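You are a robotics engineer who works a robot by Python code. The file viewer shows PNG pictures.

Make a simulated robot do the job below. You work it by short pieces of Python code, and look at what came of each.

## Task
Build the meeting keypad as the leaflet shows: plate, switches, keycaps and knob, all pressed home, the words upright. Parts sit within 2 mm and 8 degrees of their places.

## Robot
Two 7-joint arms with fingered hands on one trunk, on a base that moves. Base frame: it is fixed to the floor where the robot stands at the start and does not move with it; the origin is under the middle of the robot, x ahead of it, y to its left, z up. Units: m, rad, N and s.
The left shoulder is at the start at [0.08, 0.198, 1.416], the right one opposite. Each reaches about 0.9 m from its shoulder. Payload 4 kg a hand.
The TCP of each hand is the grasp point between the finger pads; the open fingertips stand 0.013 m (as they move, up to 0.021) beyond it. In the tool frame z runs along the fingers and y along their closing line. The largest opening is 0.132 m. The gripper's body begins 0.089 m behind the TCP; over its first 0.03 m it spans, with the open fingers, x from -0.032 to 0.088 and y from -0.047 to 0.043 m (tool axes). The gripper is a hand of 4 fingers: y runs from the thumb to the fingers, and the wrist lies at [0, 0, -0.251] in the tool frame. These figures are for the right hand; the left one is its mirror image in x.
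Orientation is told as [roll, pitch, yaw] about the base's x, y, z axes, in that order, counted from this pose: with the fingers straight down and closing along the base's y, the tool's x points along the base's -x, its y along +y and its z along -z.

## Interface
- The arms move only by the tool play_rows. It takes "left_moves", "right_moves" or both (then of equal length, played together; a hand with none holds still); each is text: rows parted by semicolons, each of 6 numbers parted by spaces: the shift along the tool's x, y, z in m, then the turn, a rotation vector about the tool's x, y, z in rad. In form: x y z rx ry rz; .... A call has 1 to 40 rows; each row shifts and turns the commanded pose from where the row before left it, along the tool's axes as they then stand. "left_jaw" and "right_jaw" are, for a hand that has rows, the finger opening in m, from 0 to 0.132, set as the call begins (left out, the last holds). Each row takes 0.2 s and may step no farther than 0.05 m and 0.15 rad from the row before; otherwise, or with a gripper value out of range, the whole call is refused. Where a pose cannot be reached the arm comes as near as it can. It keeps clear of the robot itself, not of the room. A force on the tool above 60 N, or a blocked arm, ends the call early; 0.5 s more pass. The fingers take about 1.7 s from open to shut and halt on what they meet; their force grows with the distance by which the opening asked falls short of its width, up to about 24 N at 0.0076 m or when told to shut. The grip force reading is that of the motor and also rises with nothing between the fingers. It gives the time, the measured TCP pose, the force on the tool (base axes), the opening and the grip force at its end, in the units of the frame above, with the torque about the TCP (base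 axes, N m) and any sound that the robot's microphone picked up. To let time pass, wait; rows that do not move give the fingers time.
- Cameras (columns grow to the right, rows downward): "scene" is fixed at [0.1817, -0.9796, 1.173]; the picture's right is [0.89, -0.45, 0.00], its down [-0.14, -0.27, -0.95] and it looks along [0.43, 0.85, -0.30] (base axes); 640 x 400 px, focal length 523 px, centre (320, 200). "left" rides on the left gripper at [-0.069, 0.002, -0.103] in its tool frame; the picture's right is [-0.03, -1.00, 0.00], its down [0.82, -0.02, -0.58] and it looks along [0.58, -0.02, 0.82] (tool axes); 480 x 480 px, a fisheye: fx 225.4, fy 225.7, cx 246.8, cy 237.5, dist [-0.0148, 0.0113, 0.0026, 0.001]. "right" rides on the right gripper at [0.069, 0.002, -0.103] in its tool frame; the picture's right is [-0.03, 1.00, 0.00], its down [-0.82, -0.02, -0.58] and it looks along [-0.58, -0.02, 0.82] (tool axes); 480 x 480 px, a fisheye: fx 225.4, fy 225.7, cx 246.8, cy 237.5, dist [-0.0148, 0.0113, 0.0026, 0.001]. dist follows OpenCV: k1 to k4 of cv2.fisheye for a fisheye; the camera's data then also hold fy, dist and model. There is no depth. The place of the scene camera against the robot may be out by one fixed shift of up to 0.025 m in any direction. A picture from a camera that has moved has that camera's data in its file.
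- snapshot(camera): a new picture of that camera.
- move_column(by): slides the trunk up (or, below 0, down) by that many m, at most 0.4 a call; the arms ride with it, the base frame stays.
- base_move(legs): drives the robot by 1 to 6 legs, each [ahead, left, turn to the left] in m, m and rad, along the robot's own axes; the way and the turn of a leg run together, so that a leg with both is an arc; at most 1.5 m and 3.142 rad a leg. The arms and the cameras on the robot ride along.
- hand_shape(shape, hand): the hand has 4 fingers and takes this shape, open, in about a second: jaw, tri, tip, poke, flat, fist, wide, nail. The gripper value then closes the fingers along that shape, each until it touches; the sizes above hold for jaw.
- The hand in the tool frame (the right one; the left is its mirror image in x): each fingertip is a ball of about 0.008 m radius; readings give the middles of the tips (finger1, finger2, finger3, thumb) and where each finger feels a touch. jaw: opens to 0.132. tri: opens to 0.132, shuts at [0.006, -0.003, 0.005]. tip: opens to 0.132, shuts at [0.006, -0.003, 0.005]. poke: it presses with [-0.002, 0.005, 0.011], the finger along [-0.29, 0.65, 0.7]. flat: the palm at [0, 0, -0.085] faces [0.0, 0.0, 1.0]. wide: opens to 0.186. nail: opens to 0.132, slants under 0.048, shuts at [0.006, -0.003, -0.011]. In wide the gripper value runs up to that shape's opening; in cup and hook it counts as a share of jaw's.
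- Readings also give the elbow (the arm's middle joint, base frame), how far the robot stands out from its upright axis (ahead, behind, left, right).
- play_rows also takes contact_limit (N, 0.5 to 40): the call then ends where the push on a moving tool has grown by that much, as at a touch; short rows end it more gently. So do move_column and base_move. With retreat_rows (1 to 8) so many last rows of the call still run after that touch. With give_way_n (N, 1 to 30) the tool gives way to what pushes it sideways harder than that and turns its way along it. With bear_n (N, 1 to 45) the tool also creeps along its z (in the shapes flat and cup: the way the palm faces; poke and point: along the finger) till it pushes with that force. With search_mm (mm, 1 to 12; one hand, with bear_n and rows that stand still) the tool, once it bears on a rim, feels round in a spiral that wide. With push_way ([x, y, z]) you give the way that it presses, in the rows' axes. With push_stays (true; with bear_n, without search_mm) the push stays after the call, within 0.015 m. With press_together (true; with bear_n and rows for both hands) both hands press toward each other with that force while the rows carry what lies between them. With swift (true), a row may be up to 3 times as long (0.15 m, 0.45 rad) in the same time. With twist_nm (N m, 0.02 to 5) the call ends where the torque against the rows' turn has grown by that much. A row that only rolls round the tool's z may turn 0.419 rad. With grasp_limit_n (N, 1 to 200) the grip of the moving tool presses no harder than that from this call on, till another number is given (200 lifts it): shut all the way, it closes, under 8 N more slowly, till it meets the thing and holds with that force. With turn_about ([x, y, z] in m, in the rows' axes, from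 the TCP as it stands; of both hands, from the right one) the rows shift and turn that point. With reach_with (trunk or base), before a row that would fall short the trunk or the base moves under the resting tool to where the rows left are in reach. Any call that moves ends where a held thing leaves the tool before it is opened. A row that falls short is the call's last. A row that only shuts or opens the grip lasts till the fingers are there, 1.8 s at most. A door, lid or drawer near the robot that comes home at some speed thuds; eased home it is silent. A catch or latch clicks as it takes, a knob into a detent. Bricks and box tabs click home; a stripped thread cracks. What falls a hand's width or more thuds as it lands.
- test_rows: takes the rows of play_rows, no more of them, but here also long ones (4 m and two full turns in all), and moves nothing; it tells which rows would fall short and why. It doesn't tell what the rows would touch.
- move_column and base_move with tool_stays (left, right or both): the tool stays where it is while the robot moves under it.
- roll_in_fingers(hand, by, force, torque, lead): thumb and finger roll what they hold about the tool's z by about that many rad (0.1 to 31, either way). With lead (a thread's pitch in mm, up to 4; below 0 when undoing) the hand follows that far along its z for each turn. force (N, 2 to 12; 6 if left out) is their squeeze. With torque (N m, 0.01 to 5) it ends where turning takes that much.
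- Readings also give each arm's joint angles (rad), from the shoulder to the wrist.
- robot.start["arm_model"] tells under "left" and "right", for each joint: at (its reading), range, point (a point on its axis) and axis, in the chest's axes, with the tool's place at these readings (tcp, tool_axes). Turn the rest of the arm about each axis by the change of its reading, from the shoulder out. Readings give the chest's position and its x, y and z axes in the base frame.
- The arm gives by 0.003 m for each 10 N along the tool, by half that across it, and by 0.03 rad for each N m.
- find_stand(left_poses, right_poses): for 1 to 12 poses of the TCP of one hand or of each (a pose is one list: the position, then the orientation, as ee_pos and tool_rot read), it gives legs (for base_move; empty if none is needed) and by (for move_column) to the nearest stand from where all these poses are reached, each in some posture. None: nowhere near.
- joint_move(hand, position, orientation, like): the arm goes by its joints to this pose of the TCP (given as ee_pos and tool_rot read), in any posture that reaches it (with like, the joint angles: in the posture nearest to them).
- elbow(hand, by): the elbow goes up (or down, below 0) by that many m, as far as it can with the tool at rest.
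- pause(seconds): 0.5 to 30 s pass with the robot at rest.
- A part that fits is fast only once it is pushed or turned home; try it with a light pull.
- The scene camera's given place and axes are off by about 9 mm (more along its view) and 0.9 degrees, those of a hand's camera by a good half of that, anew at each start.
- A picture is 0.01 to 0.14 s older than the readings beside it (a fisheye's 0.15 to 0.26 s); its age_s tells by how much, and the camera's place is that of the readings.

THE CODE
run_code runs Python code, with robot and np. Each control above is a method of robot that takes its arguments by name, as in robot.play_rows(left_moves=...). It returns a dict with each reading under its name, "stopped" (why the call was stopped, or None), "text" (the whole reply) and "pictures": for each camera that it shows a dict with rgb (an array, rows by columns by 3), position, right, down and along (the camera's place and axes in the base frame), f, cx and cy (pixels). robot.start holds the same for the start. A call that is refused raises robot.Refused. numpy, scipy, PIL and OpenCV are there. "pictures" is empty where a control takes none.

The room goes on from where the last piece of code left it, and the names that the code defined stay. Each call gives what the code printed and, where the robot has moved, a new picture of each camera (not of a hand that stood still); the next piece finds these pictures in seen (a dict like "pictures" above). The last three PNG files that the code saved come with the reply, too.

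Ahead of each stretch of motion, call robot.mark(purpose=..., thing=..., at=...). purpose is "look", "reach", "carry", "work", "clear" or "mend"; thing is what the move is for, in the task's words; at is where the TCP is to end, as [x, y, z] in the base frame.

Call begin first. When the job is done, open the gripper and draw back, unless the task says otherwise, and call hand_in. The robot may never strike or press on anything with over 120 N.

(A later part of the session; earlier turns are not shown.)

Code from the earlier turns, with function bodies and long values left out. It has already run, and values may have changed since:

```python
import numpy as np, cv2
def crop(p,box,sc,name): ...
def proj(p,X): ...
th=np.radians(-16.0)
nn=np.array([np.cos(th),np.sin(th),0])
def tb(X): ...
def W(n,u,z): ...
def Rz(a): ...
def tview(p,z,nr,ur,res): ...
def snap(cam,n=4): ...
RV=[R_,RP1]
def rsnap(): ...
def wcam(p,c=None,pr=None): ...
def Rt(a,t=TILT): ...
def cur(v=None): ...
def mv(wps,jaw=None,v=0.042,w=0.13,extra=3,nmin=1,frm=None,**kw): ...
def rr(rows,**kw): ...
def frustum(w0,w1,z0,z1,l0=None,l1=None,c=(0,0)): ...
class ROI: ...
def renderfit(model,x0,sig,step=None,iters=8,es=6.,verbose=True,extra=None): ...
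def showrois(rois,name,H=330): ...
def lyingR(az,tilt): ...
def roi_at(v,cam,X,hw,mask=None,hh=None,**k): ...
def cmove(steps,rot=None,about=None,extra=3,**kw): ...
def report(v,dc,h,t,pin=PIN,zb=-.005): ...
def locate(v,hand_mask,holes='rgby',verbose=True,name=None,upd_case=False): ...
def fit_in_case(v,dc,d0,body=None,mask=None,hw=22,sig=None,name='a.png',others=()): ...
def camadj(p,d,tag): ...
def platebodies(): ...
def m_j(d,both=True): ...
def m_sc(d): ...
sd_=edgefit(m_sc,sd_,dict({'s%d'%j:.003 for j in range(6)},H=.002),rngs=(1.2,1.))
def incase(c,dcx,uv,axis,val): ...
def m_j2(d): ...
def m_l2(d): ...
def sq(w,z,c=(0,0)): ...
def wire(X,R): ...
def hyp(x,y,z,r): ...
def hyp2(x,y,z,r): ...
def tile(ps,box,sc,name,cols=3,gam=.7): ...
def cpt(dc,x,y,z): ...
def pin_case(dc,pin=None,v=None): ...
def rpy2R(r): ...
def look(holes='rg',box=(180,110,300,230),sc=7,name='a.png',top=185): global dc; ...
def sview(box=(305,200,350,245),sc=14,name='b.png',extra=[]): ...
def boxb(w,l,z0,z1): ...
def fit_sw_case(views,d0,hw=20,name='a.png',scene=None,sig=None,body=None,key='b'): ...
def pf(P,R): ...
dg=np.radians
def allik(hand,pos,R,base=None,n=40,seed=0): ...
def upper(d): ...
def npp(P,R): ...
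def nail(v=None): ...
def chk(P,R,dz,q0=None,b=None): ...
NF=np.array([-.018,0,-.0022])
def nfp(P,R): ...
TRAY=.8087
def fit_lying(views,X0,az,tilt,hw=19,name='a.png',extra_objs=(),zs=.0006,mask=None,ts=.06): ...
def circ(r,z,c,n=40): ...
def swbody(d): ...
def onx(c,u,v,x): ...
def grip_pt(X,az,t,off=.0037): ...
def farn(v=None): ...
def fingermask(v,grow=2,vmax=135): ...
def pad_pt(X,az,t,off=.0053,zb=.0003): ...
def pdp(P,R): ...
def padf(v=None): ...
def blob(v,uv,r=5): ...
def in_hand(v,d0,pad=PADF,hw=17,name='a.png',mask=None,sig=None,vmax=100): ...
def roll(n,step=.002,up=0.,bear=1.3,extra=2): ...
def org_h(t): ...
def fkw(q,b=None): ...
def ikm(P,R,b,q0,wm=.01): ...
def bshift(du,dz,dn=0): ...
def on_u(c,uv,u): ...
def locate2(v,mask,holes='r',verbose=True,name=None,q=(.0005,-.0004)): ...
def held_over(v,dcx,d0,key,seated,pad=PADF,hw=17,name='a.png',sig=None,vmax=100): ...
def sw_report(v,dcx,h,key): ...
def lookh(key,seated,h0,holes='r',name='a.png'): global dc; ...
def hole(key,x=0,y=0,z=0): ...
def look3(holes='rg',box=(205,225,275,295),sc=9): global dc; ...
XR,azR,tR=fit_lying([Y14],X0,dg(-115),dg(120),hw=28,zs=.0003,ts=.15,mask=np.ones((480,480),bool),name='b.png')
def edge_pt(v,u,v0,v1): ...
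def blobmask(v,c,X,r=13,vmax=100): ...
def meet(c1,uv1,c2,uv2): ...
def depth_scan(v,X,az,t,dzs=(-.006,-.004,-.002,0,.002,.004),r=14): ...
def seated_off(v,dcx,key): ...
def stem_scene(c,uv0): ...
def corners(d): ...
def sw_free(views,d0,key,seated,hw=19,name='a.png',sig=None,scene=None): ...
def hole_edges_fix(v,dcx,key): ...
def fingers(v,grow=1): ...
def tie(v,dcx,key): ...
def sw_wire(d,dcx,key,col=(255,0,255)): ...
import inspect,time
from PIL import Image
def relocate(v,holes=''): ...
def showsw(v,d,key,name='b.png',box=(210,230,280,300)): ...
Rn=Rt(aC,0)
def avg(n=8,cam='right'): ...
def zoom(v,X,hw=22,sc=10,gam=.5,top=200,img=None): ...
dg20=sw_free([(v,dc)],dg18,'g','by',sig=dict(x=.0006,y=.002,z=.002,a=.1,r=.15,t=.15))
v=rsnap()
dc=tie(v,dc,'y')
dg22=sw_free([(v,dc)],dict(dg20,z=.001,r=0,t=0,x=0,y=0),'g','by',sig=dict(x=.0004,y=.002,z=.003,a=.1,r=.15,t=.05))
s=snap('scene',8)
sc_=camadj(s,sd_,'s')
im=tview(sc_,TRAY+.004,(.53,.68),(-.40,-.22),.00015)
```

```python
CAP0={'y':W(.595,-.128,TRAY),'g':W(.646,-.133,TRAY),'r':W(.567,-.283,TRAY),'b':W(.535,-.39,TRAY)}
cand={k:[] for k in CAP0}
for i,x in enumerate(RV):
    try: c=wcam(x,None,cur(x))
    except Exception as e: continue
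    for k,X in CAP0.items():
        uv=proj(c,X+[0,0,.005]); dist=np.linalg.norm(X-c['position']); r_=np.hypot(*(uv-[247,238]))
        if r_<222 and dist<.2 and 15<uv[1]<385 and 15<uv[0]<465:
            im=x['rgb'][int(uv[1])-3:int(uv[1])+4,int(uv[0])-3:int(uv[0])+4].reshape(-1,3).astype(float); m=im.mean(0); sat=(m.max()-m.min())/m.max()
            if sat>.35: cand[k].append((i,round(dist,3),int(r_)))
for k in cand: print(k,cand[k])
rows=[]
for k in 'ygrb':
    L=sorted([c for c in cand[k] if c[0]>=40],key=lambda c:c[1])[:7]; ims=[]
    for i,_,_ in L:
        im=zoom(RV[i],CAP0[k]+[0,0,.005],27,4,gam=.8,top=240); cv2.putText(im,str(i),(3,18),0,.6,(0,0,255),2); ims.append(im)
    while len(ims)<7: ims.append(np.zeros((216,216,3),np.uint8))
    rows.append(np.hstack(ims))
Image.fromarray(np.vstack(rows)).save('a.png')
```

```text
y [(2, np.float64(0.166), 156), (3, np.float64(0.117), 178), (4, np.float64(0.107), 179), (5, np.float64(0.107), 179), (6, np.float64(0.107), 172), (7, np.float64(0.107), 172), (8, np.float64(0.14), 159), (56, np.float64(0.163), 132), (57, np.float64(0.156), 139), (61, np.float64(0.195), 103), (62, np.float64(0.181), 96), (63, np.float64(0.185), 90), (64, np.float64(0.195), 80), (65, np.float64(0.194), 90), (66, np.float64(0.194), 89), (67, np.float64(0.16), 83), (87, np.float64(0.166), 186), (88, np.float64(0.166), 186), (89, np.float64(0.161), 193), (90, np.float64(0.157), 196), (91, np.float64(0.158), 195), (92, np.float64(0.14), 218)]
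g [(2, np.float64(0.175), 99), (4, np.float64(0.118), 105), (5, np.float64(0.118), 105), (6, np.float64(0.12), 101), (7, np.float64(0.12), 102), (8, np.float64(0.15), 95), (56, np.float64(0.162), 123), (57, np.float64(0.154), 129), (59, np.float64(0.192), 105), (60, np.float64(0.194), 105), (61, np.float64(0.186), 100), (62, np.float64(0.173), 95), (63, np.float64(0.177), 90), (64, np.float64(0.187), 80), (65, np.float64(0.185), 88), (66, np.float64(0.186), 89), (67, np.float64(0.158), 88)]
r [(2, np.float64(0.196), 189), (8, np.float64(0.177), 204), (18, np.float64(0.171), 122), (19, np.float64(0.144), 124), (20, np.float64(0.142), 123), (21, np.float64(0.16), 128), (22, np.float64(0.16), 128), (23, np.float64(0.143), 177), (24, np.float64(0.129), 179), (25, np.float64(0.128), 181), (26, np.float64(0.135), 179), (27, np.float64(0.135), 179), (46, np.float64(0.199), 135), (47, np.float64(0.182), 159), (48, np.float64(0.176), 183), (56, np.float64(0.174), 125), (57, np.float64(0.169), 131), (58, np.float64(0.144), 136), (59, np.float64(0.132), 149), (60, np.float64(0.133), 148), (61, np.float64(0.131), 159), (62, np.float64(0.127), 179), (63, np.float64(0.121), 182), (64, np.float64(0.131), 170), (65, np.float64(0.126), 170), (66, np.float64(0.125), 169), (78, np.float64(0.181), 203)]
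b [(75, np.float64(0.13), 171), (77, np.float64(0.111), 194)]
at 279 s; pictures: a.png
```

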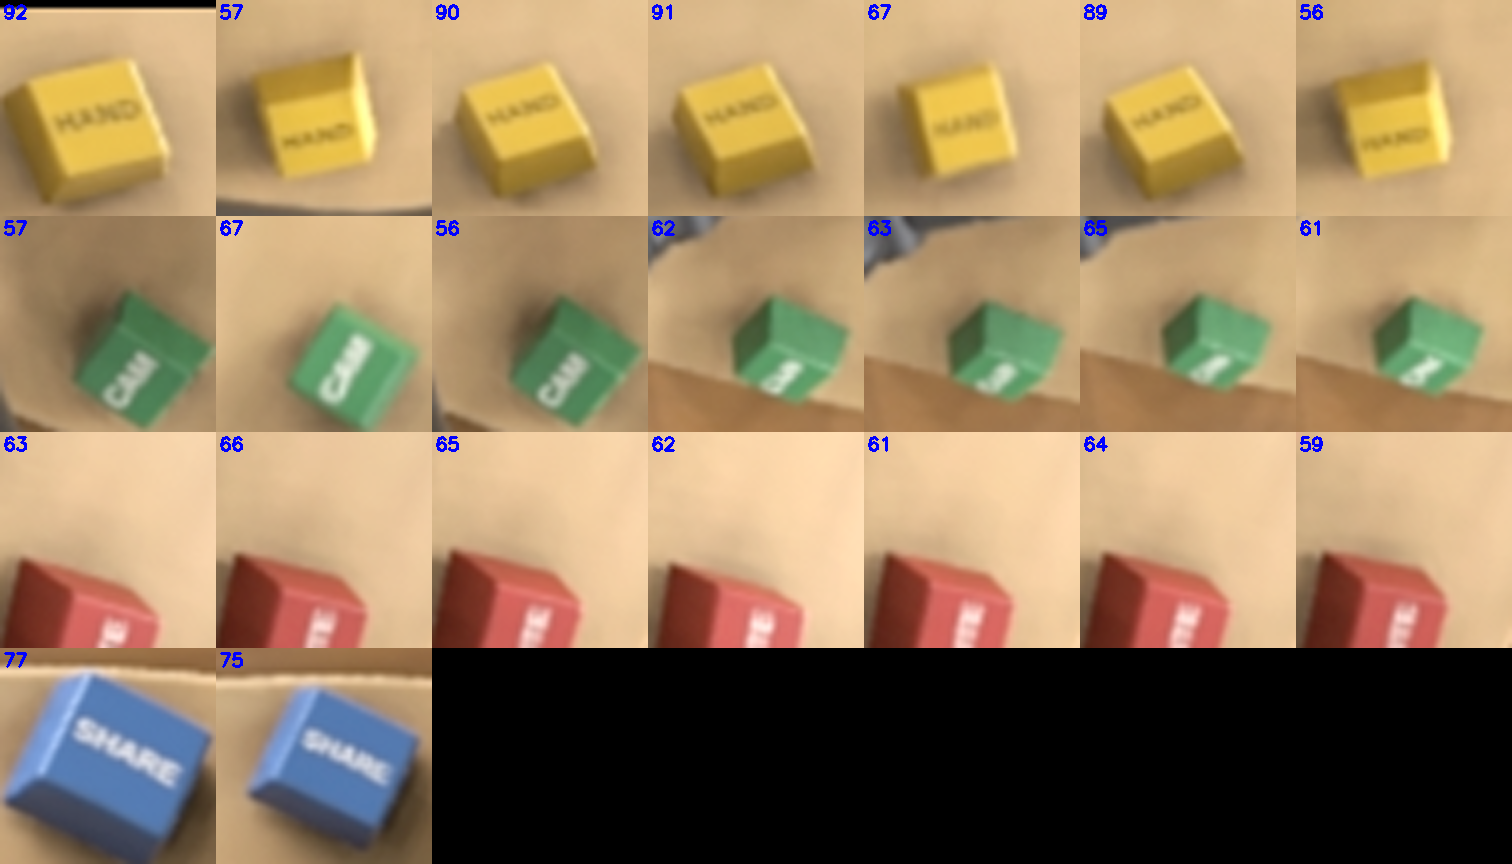

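```python
def capb(wb,wt,h,tw=.0105,thh=.0028):
    return [frustum(wb,wt,0,h),boxb(tw,thh,h-.001,h+.00003)]
def initcap(k,i,z=.010):
    x=RV[i]; c=wcam(x,None,cur(x)); n0,u0,_=tb(CAP0[k]); return cv2.resize(tview(c,TRAY+z,(n0-.02,n0+.02),(u0-.02,u0+.02),.0001),(380,380))
ims=[initcap('y',67),initcap('g',67),initcap('r',59),initcap('b',75)]
ims2=[initcap('y',92),initcap('g',92),initcap('r',78),initcap('b',77)]
Image.fromarray(np.vstack([np.hstack(ims),np.hstack(ims2)])).save('a.png')
```

```text
at 279 s; pictures: a.png
```

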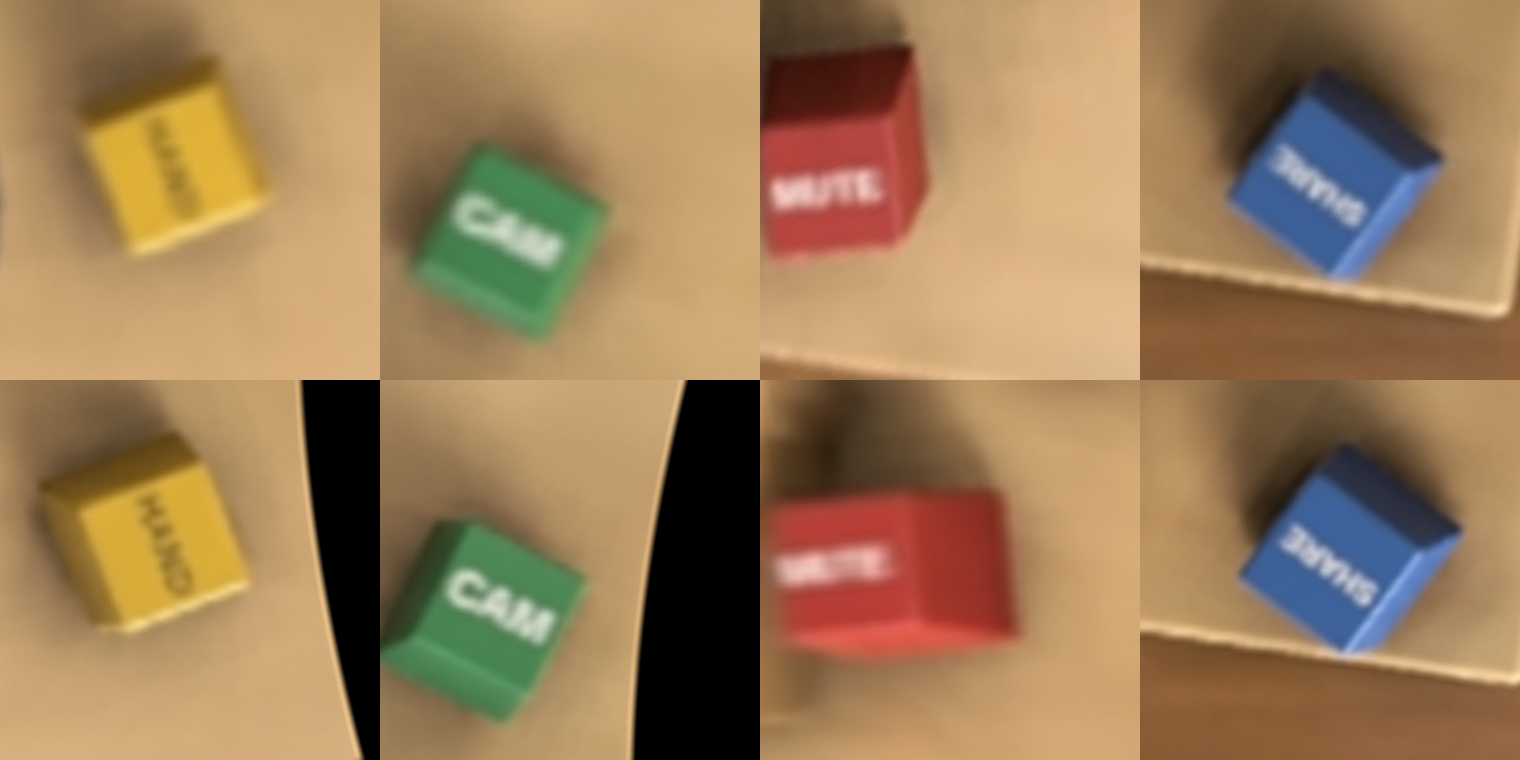

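```python
CAZ={'y':dg(-159),'g':dg(-115),'r':dg(-86),'b':dg(53)}
CAP0={'y':W(.5965,-.1265,TRAY),'g':W(.640,-.127,TRAY),'r':W(.567,-.270,TRAY),'b':W(.5345,-.389,TRAY)}
def circmask():
    U,V=np.meshgrid(np.arange(480),np.arange(480)); return np.hypot(U-247,V-238)<238
CM=circmask()
def fitcap(k,idx,dims=(.018,.0135,.010),free=True,name='a.png',scene=None,hwm=.0155,pos_sig=.0008):
    items=[]
    for i in idx:
        x=RV[i] if isinstance(i,int) else i; c=wcam(x,None,cur(x)); X=CAP0[k]+[0,0,.005]; hw=int(hwm*225/np.linalg.norm(X-c['position'])*1.1)
        items.append((roi_at(x,c,X,hw,CM&fingers(x,2),blur=.65,ss=2),c))
    if scene is not None:
        uv=proj(scene,CAP0[k]+[0,0,.005]); items.append((ROI(scene,(uv[0]-11,uv[1]-10,uv[0]+12,uv[1]+11),None,blur=.7),scene))
    def model(d):
        return [(roi,c,[(capb(d['wb'],d['wt'],d['h']),np.array([d['x']+d['x%d'%j],d['y']+d['y%d'%j],TRAY]),Rz(th+d['a']))]) for j,(roi,c) in enumerate(items)]
    x0=dict(x=CAP0[k][0],y=CAP0[k][1],a=CAZ[k],wb=dims[0],wt=dims[1],h=dims[2]); sg=dict(x=.004,y=.004,a=.1)
    if free: sg.update(wb=.002,wt=.002,h=.002)
    for j in range(len(items)):
        x0['x%d'%j]=x0['y%d'%j]=0.
        if len(items)>1: sg['x%d'%j]=sg['y%d'%j]=pos_sig
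    d=renderfit(model,x0,sg,iters=14); showrois([i[0] for i in items],name,H=250); print(k,tb([d['x'],d['y'],TRAY]),np.degrees(d['a']).round(1)); return d
t0=time.time()
fy=fitcap('y',[57,67,90,92],name='a.png'); fg=fitcap('g',[57,67,90],name='b.png'); print(time.time()-t0)
```

```text
it 8 rms 4.3 x=539.53(0.40) y=-285.61(0.40) a=-2766.03(2.89) wb=17.03(0.06) wt=13.54(0.04) h=9.40(0.07) x0=-0.81(0.40) y0=-0.17(0.40) x1=-0.15(0.40) y1=-0.23(0.40) x2=0.58(0.40) y2=0.01(0.40) x3=0.42(0.40) y3=0.41(0.40)
y [ 0.5974 -0.1258  0.8087] -158.5
it 4 rms 4.3 x=581.73(0.46) y=-298.50(0.46) a=-2031.13(4.07) wb=16.86(0.08) wt=13.59(0.07) h=9.70(0.09) x0=-0.80(0.46) y0=-0.40(0.46) x1=-0.04(0.46) y1=0.05(0.46) x2=0.91(0.46) y2=0.35(0.46)
g [ 0.6415 -0.1266  0.8087] -116.4
10.332825183868408
at 279 s; pictures: a.png, b.png
```

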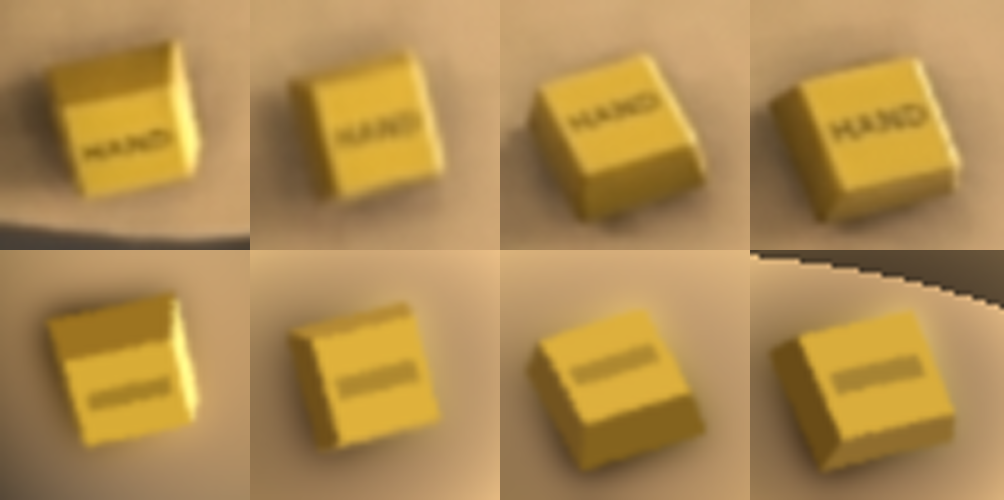

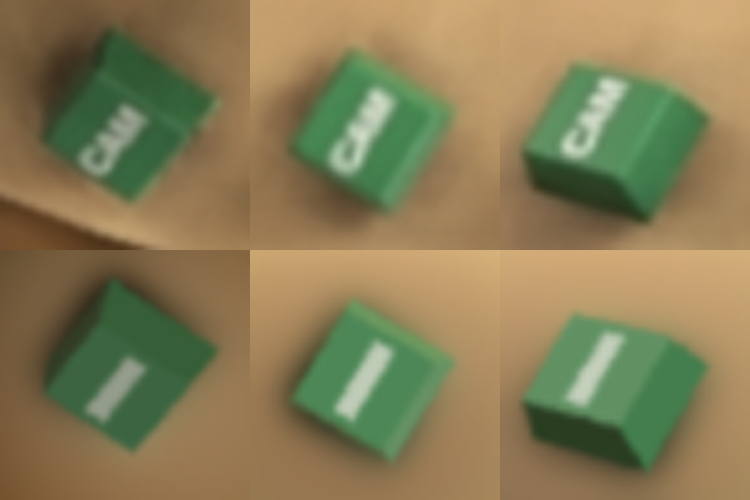

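```python
CD=(.017,.01355,.0095); CAPB=capb(*CD)
CAP0['y']=np.array([fy['x'],fy['y'],TRAY]); CAP0['g']=np.array([fg['x'],fg['y'],TRAY]); CAZ['y']=fy['a']; CAZ['g']=fg['a']
fr=fitcap('r',[59,63,66,78],CD,False,name='a.png'); fb=fitcap('b',[75,76,77],CD,False,name='c.png')
CAP0['r']=np.array([fr['x'],fr['y'],TRAY]); CAP0['b']=np.array([fb['x'],fb['y'],TRAY]); CAZ['r']=fr['a']; CAZ['b']=fb['a']
ims=[]
for i,z in ((59,.0),(59,.008),(78,0),(78,.008)):
    x=RV[i]; c=wcam(x,None,cur(x)); im=tview(c,TRAY+z,(.53,.66),(-.37,-.23),.0002)
    for n_ in np.arange(.54,.66,.01): cv2.line(im,(0,int((.66-n_)/.0002)),(8,int((.66-n_)/.0002)),(0,0,0),1); cv2.putText(im,'%.2f'%n_,(10,int((.66-n_)/.0002)+4),0,.4,(0,0,0),1)
    for u_ in np.arange(-.36,-.23,.02): cv2.line(im,(int((-.23-u_)/.0002),0),(int((-.23-u_)/.0002),8),(0,0,0),1); cv2.putText(im,'%.2f'%u_,(int((-.23-u_)/.0002)-20,20),0,.4,(0,0,0),1)
    ims.append(im[:650,:700])
Image.fromarray(np.vstack([np.hstack(ims[:2]),np.hstack(ims[2:])])).save('b.png')
```

```text
it 3 rms 6.8 x=470.29(0.40) y=-415.86(0.40) a=-1453.75(2.17) x0=0.13(0.40) y0=-0.19(0.40) x1=-0.77(0.40) y1=0.87(0.40) x2=0.04(0.40) y2=0.33(0.40) x3=0.59(0.40) y3=-1.01(0.40)
r [ 0.5667 -0.2701  0.8087] -83.3
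it 4 rms 7.6 x=407.09(0.46) y=-522.25(0.46) a=930.56(1.65) x0=0.39(0.46) y0=1.08(0.46) x1=-0.63(0.46) y1=-1.17(0.46) x2=0.26(0.46) y2=0.05(0.46)
b [ 0.5353 -0.3898  0.8087] 53.3
at 279 s; pictures: a.png, c.png, b.png
```

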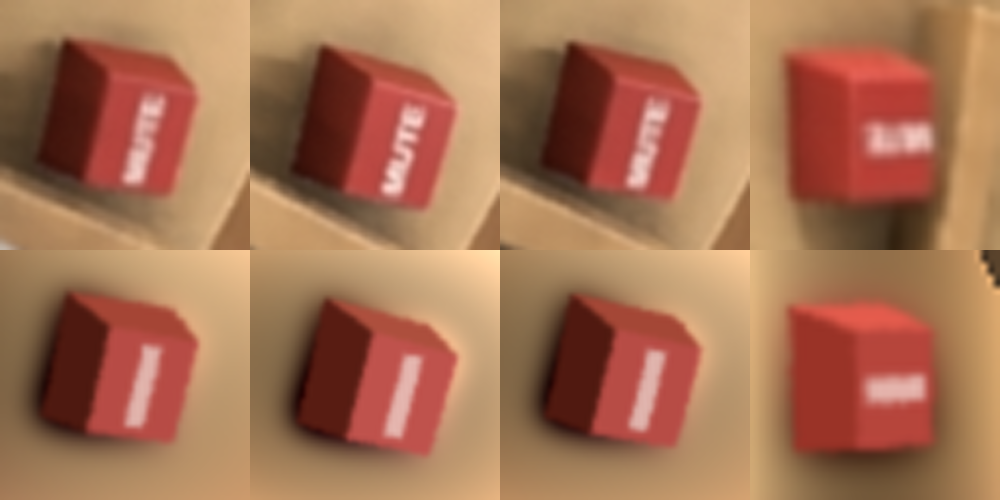

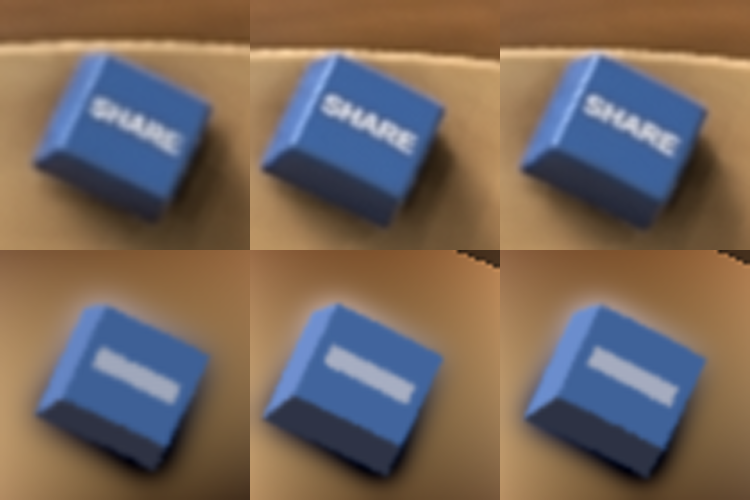

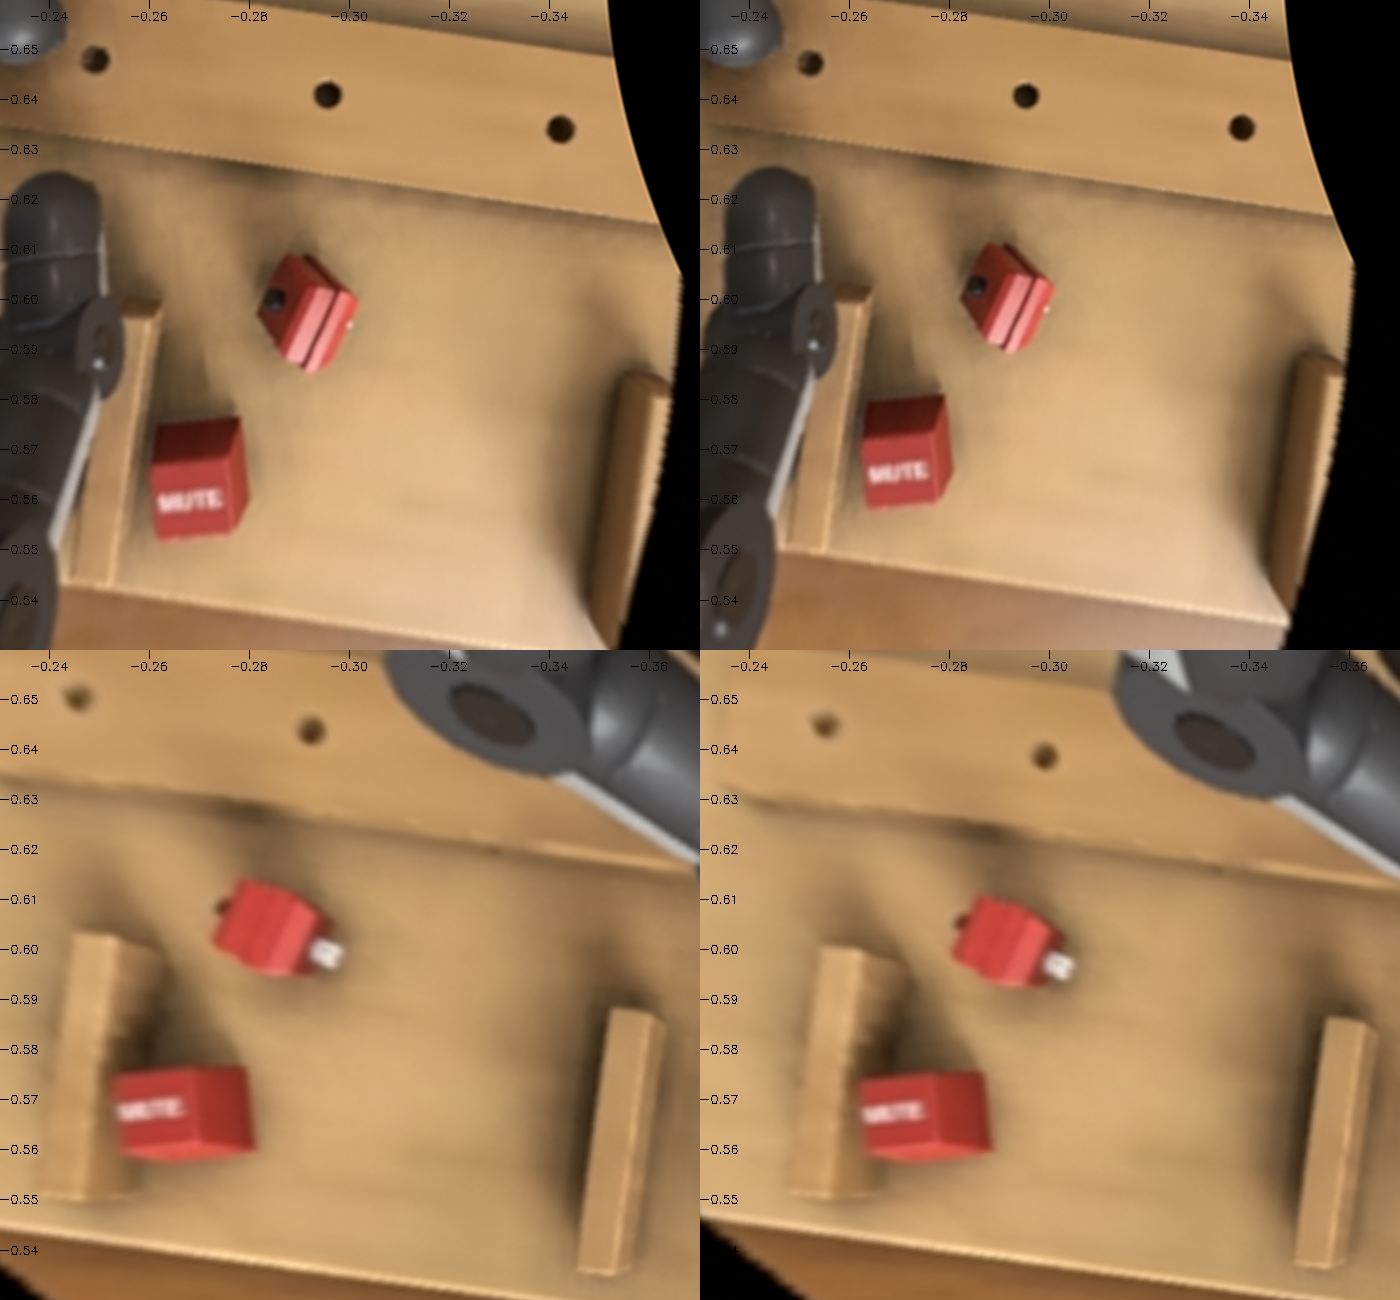

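```python
aR=azR+np.pi; Rr_=Rt(aR,0); pt=pad_pt(XR,azR,tR,off=.0055,zb=.0006); print(tb(pt),np.degrees(aR))
P,R=cur(); 
wps=[(P+[0,0,.024],Rn),pdp(W(.612,-.15,.866),Rt(dg(80),0)),pdp(pt+[0,0,.020],Rr_)]
robot.mark(purpose='reach',thing='red switch',at=pdp(pt,Rr_)[0].round(4).tolist())
r=mv(wps,jaw=.018,v=.036,extra=3,frm=(P-[0,0,.004],Rn))
v=rsnap(); Rd1=v
X1,az1,t1=fit_lying([v],XR,azR,tR,mask=fingers(v,2)); print('pad now',tb(padf(v)),'target',tb(pad_pt(X1,az1,t1,.0055,.0006)),'heading',np.degrees(cur(v)[1][:,1]@nn),np.degrees(az1+np.pi))
```

```text
[ 0.5993 -0.2929  0.8207] 65.10259551304429
t 282.6 pinch [ 0.5811 -0.3259  0.8193] rot [0.001, 0.002, 0.858] F [-0.5, -0.3, 0.7] mean [0.03, -0.19, -0.08] w 0.0185 g 0.0 q7 -0.902
it 6 rms 2.7 x=498.14(0.15) y=-445.83(0.15) z=815.43(0.23) az=-2016.99(10.92) t=2047.26(15.58)
at [ 0.6017 -0.2913  0.8154] az -115.6 tilt 117.3
pad now [ 0.5963 -0.2932  0.8352] target [ 0.6004 -0.294   0.82  ] heading -51.959326887242824 64.43478455608064
at 283 s; pictures: scene, right, a.png
```

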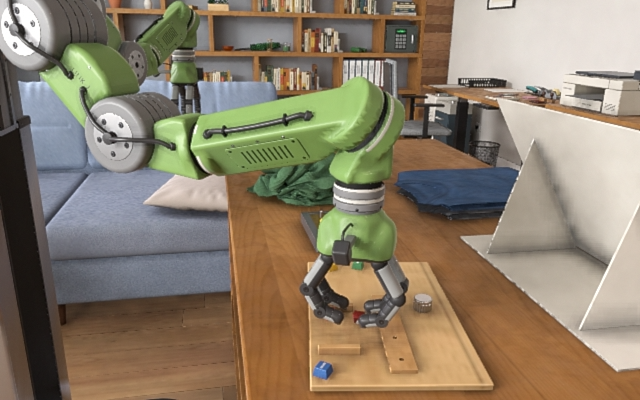

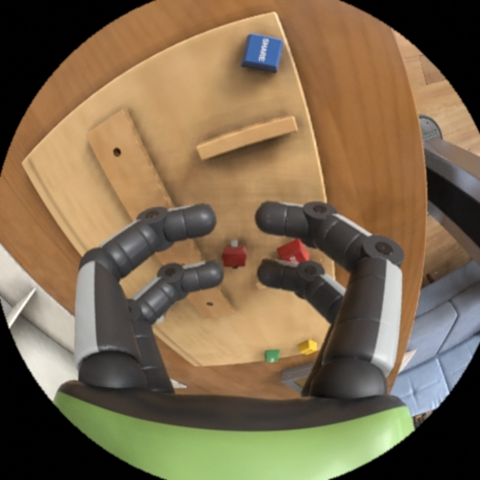

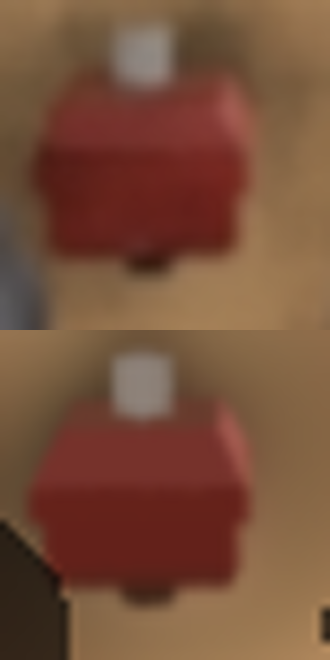

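```python
XR,azR,tR=X1,az1,t1
aR=azR+np.pi; Rr_=Rt(aR,0); pt=pad_pt(XR,azR,tR,off=.0055,zb=.0006)
r=mv([pdp(pt+[0,0,.011],Rr_),pdp(pt+[0,0,.004],Rr_)],v=.004,extra=3)
v=rsnap(); Rd2=v
X1,az1,t1=fit_lying([v],XR,azR,tR,mask=fingers(v,2),zs=.0003,ts=.03); P,R=cur(v)
e=pad_pt(X1,az1,t1,.0055,.0006)-padf(v); print('pad now',tb(padf(v)),'err tool axes mm',R.T@e*1e3,'tips',v['tips'][1:3]*1e3, np.degrees(az1+np.pi))
crop(v,(170,180,350,330),6,'b.png')
```

```text
t 284.3 pinch [ 0.5847 -0.3257  0.8083] rot [0.004, 0.002, 0.846] F [1.1, 0.0, 0.3] mean [-0.07, -0.11, -0.31] w 0.0185 g 0.1 q7 -0.852
it 5 rms 2.0 x=498.80(0.12) y=-444.01(0.14) z=815.58(0.18) az=-2036.94(11.48) t=2038.57(13.64)
at [ 0.6019 -0.2893  0.8156] az -116.7 tilt 116.8
pad now [ 0.6002 -0.2932  0.8243] err tool axes mm [-1.1885  0.2437  4.0382] tips [[-17.7  18.  -10.6]
 [-17.9 -17.3 -10.7]] 63.29182230600077
at 284 s; pictures: scene, right, a.png, b.png
```

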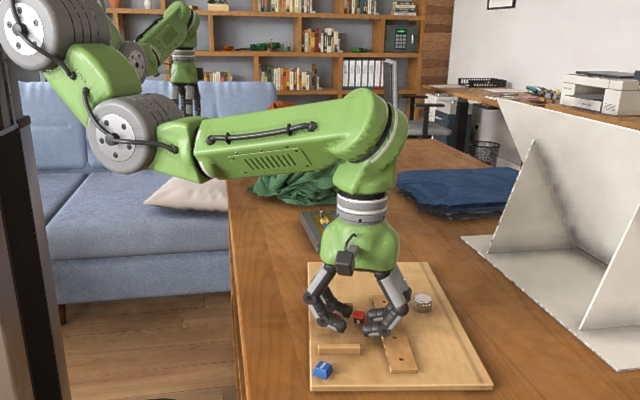

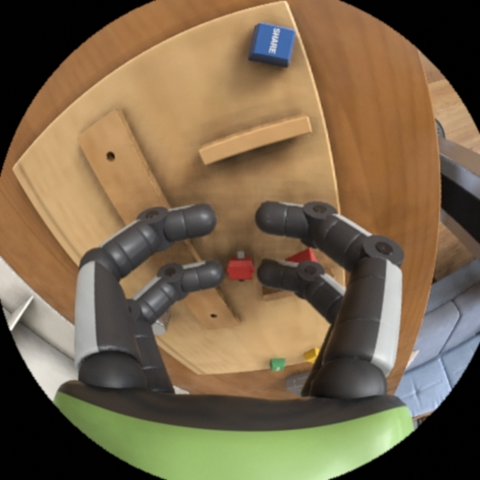

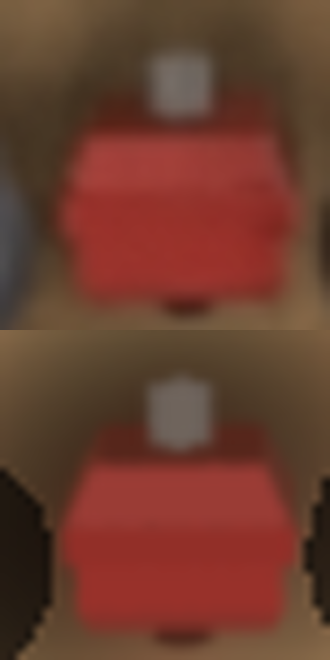

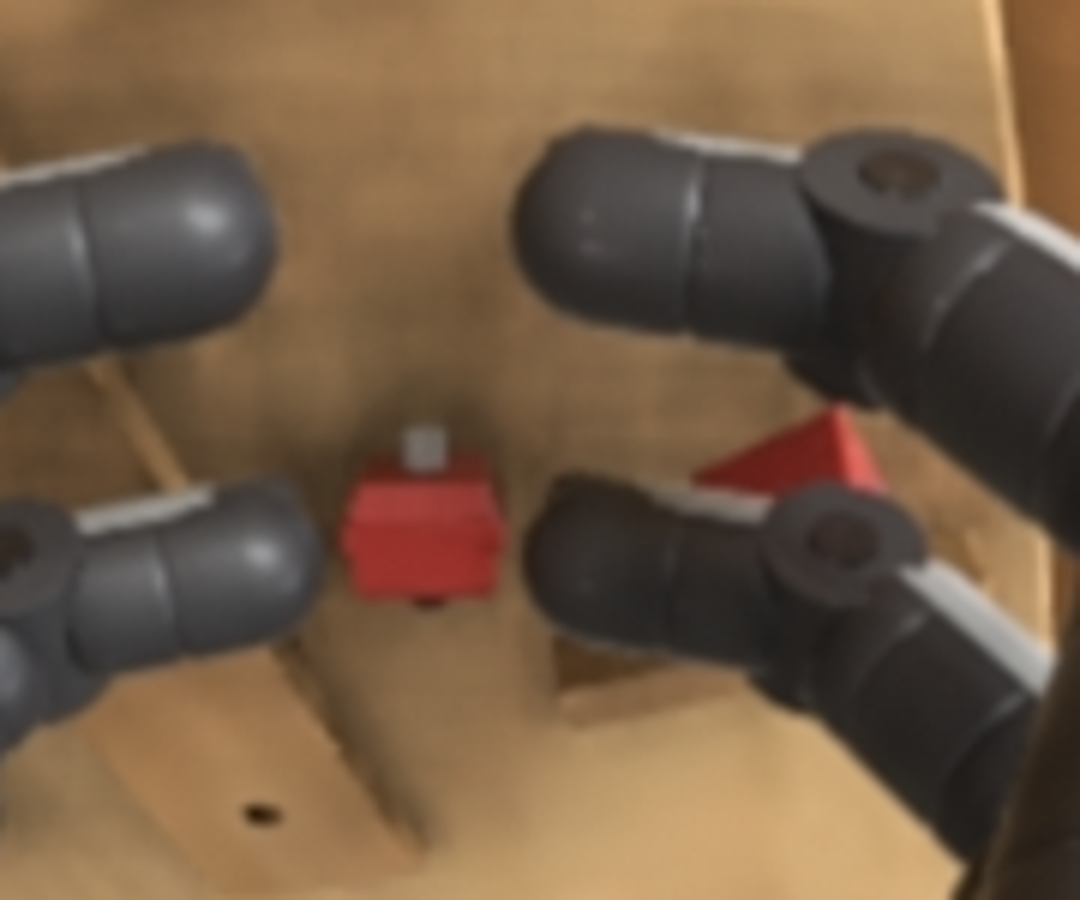

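```python
XR,tR=X1,t1
r=rr([[-.0005,0,.0013],[-.0004,0,.0013],[-.0002,0,.0012]]+[[0,0,0]]*3,contact_limit=1.5)
v=rsnap(); Rd3=v
X1,az1,t1=fit_lying([v],XR,azR,tR,mask=fingers(v,2),zs=.0003,ts=.02); P,R=cur(v)
e=pad_pt(X1,az1,t1,.0055,.0006)-padf(v); print('pad now',tb(padf(v)),'err tool axes mm',R.T@e*1e3,'pad in body',lyingR(az1,t1).T@(padf(v)-X1)*1e3, np.degrees(az1+np.pi))
crop(v,(170,180,350,330),6,'b.png')
```

```text
t 285.6 pinch [ 0.5859 -0.326   0.806 ] rot [0.004, 0.002, 0.846] F [-0.1, 1.3, -0.1] mean None w 0.0184 g 0.0 q7 -0.848
  | stopped in row 4 (right hand): the force on the tool changed by as much as was asked; the commanded pose now lies on the row's line, as far along as the tool got
it 6 rms 2.6 x=498.67(0.11) y=-445.33(0.12) z=815.58(0.16) az=-2023.84(10.13) t=2038.57(11.66)
at [ 0.6021 -0.2906  0.8156] az -116.0 tilt 116.8
pad now [ 0.6014 -0.2935  0.8219] err tool axes mm [0.1571 0.646  1.7038] pad in body [-6.9431  0.6513 -0.3156] 64.0427380964454
at 286 s; pictures: scene, a.png, b.png
```

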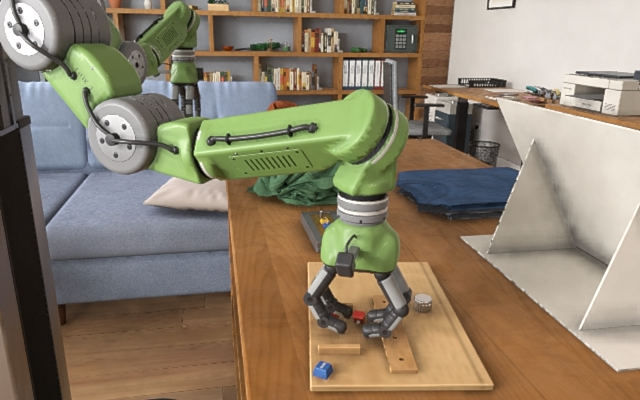

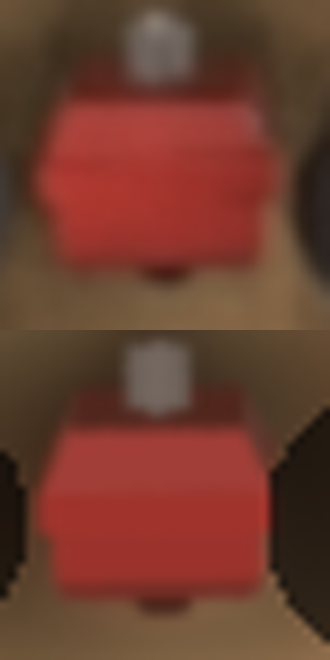

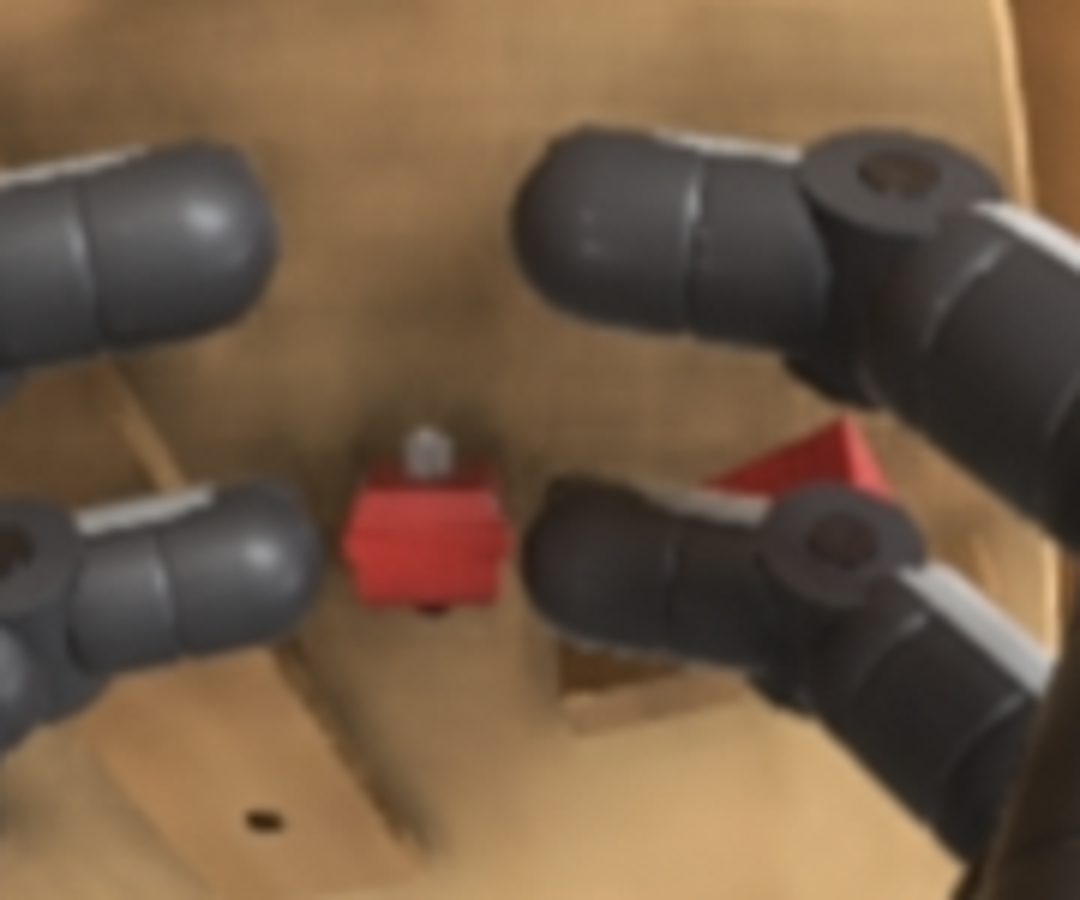

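```python
XR=X1
r=rr([[.0002,.0002,.0008],[.0001,.0002,.0007]]+[[0,0,0]]*7,right_jaw=0.,grasp_limit_n=2.5)
v=rsnap(); Rd4=v
hr1=in_hand(v,dict(x=-.002,y=0,z=.005,a=0,r=0,t=dg(117)),mask=fingers(v,1)); print(tb(padf(v)),v['tips'][1:3]*1e3,np.degrees([hr1['a'],hr1['r']]))
crop(v,(170,180,350,330),6,'b.png')
```

```text
t 288.6 pinch [ 0.5852 -0.3262  0.8056] rot [0.005, 0.0, 0.846] F [0.4, -0.8, 2.1] mean [0.22, -0.26, 1.96] w 0.0032 g 2.0 q7 -0.848
  | right_touch: [-, [-0.0172, 0.0077, -0.0108], [-0.0181, -0.0075, -0.0102], -]
it 4 rms 2.0 x=-1.54(0.41) y=0.47(0.11) z=5.20(0.41) a=88.34(19.60) r=34.07(21.33) t=2057.58(19.06)
pad in body [-5.3174  0.5058 -1.035 ] angle in hand 117.9
[ 0.6007 -0.2938  0.8216] [[-17.4  14.1 -10.8]
 [-17.6 -13.6 -10.8]] [5.0616 1.952 ]
at 289 s; pictures: scene, right, a.png, b.png
```

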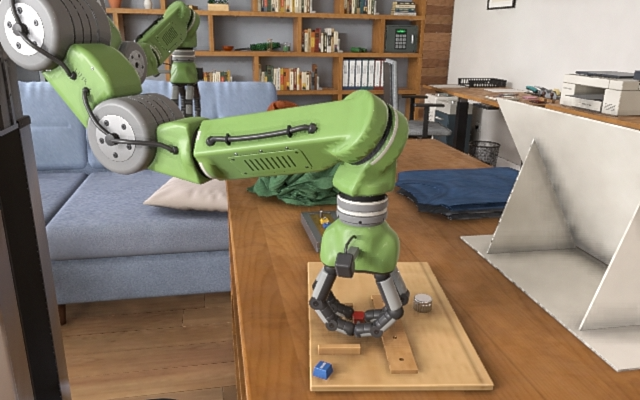

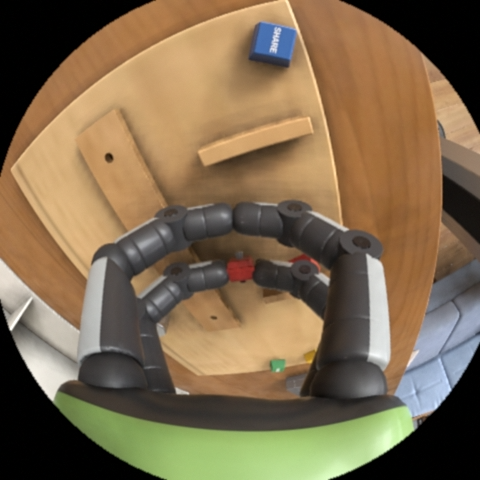

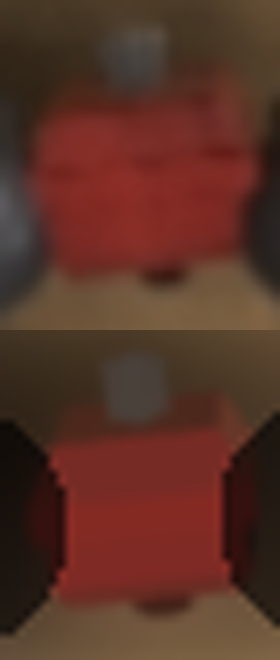

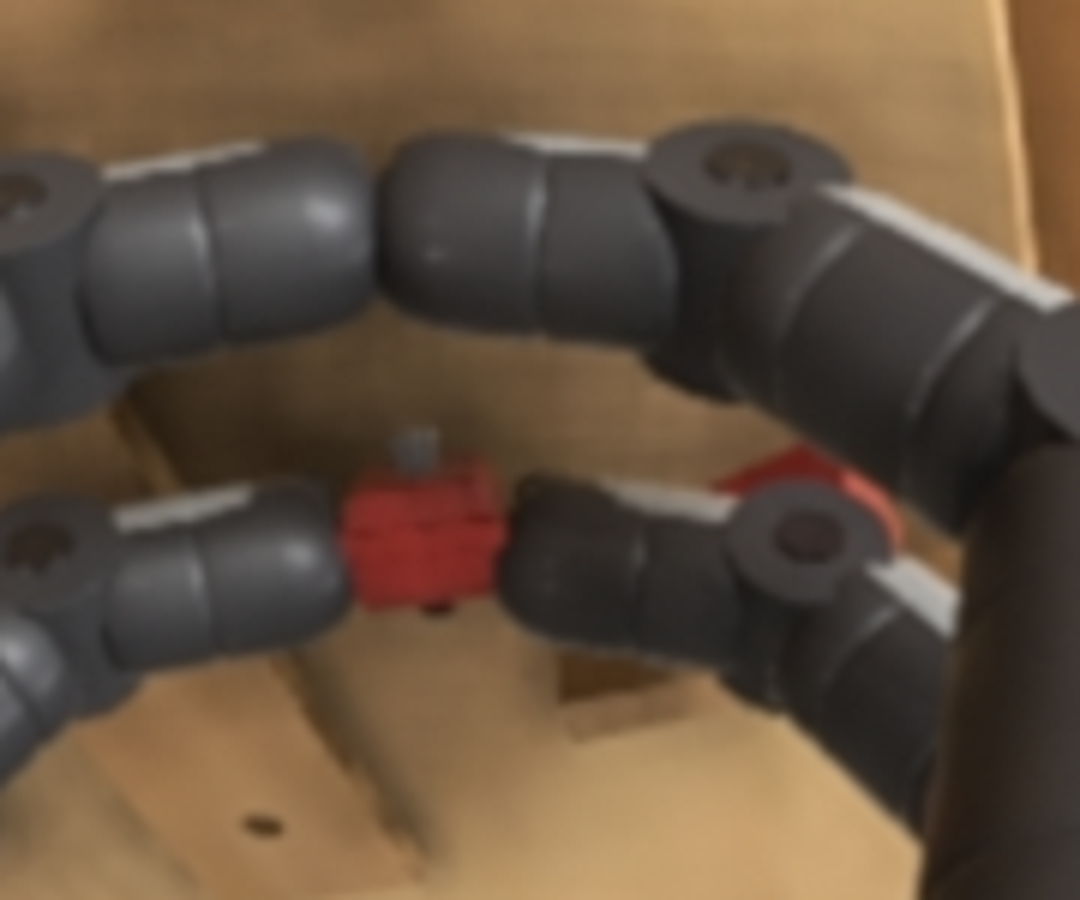

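```python
P,R=cur(v)
robot.mark(purpose='carry',thing='red switch',at=(P+R@[.012,0,0]).round(4).tolist())
r=rr([[0,0,-.002],[.003,0,-.0012],[.005,0,0],[.003,0,.0005],[.001,0,.0008]]+[[0,0,0]]*2)
v=rsnap(); Rd5=v
hr2=in_hand(v,hr1,mask=fingers(v,1)); print(tb(padf(v)),v['tips'][1:3]*1e3,np.degrees([hr2['a'],hr2['r']]))
crop(v,(170,180,350,330),6,'b.png')
```

```text
t 290.1 pinch [ 0.5811 -0.3367  0.8062] rot [0.004, 0.002, 0.846] F [-0.3, -0.4, 0.3] mean [0.29, -0.56, 0.77] w 0.0033 g 2.4 q7 -0.873
  | right_touch: [-, [-0.0183, 0.0075, -0.0099], [-0.0166, -0.0071, -0.01], -]
it 2 rms 1.9 x=-1.39(0.37) y=0.66(0.11) z=5.18(0.36) a=94.92(17.15) r=25.98(18.65) t=2072.47(17.27)
pad in body [-5.2231  0.664  -1.2155] angle in hand 118.7
[ 0.5966 -0.3042  0.8221] [[-17.4  14.1 -10.8]
 [-17.6 -13.6 -10.8]] [5.4385 1.4886]
at 290 s; pictures: scene, right, a.png, b.png
```

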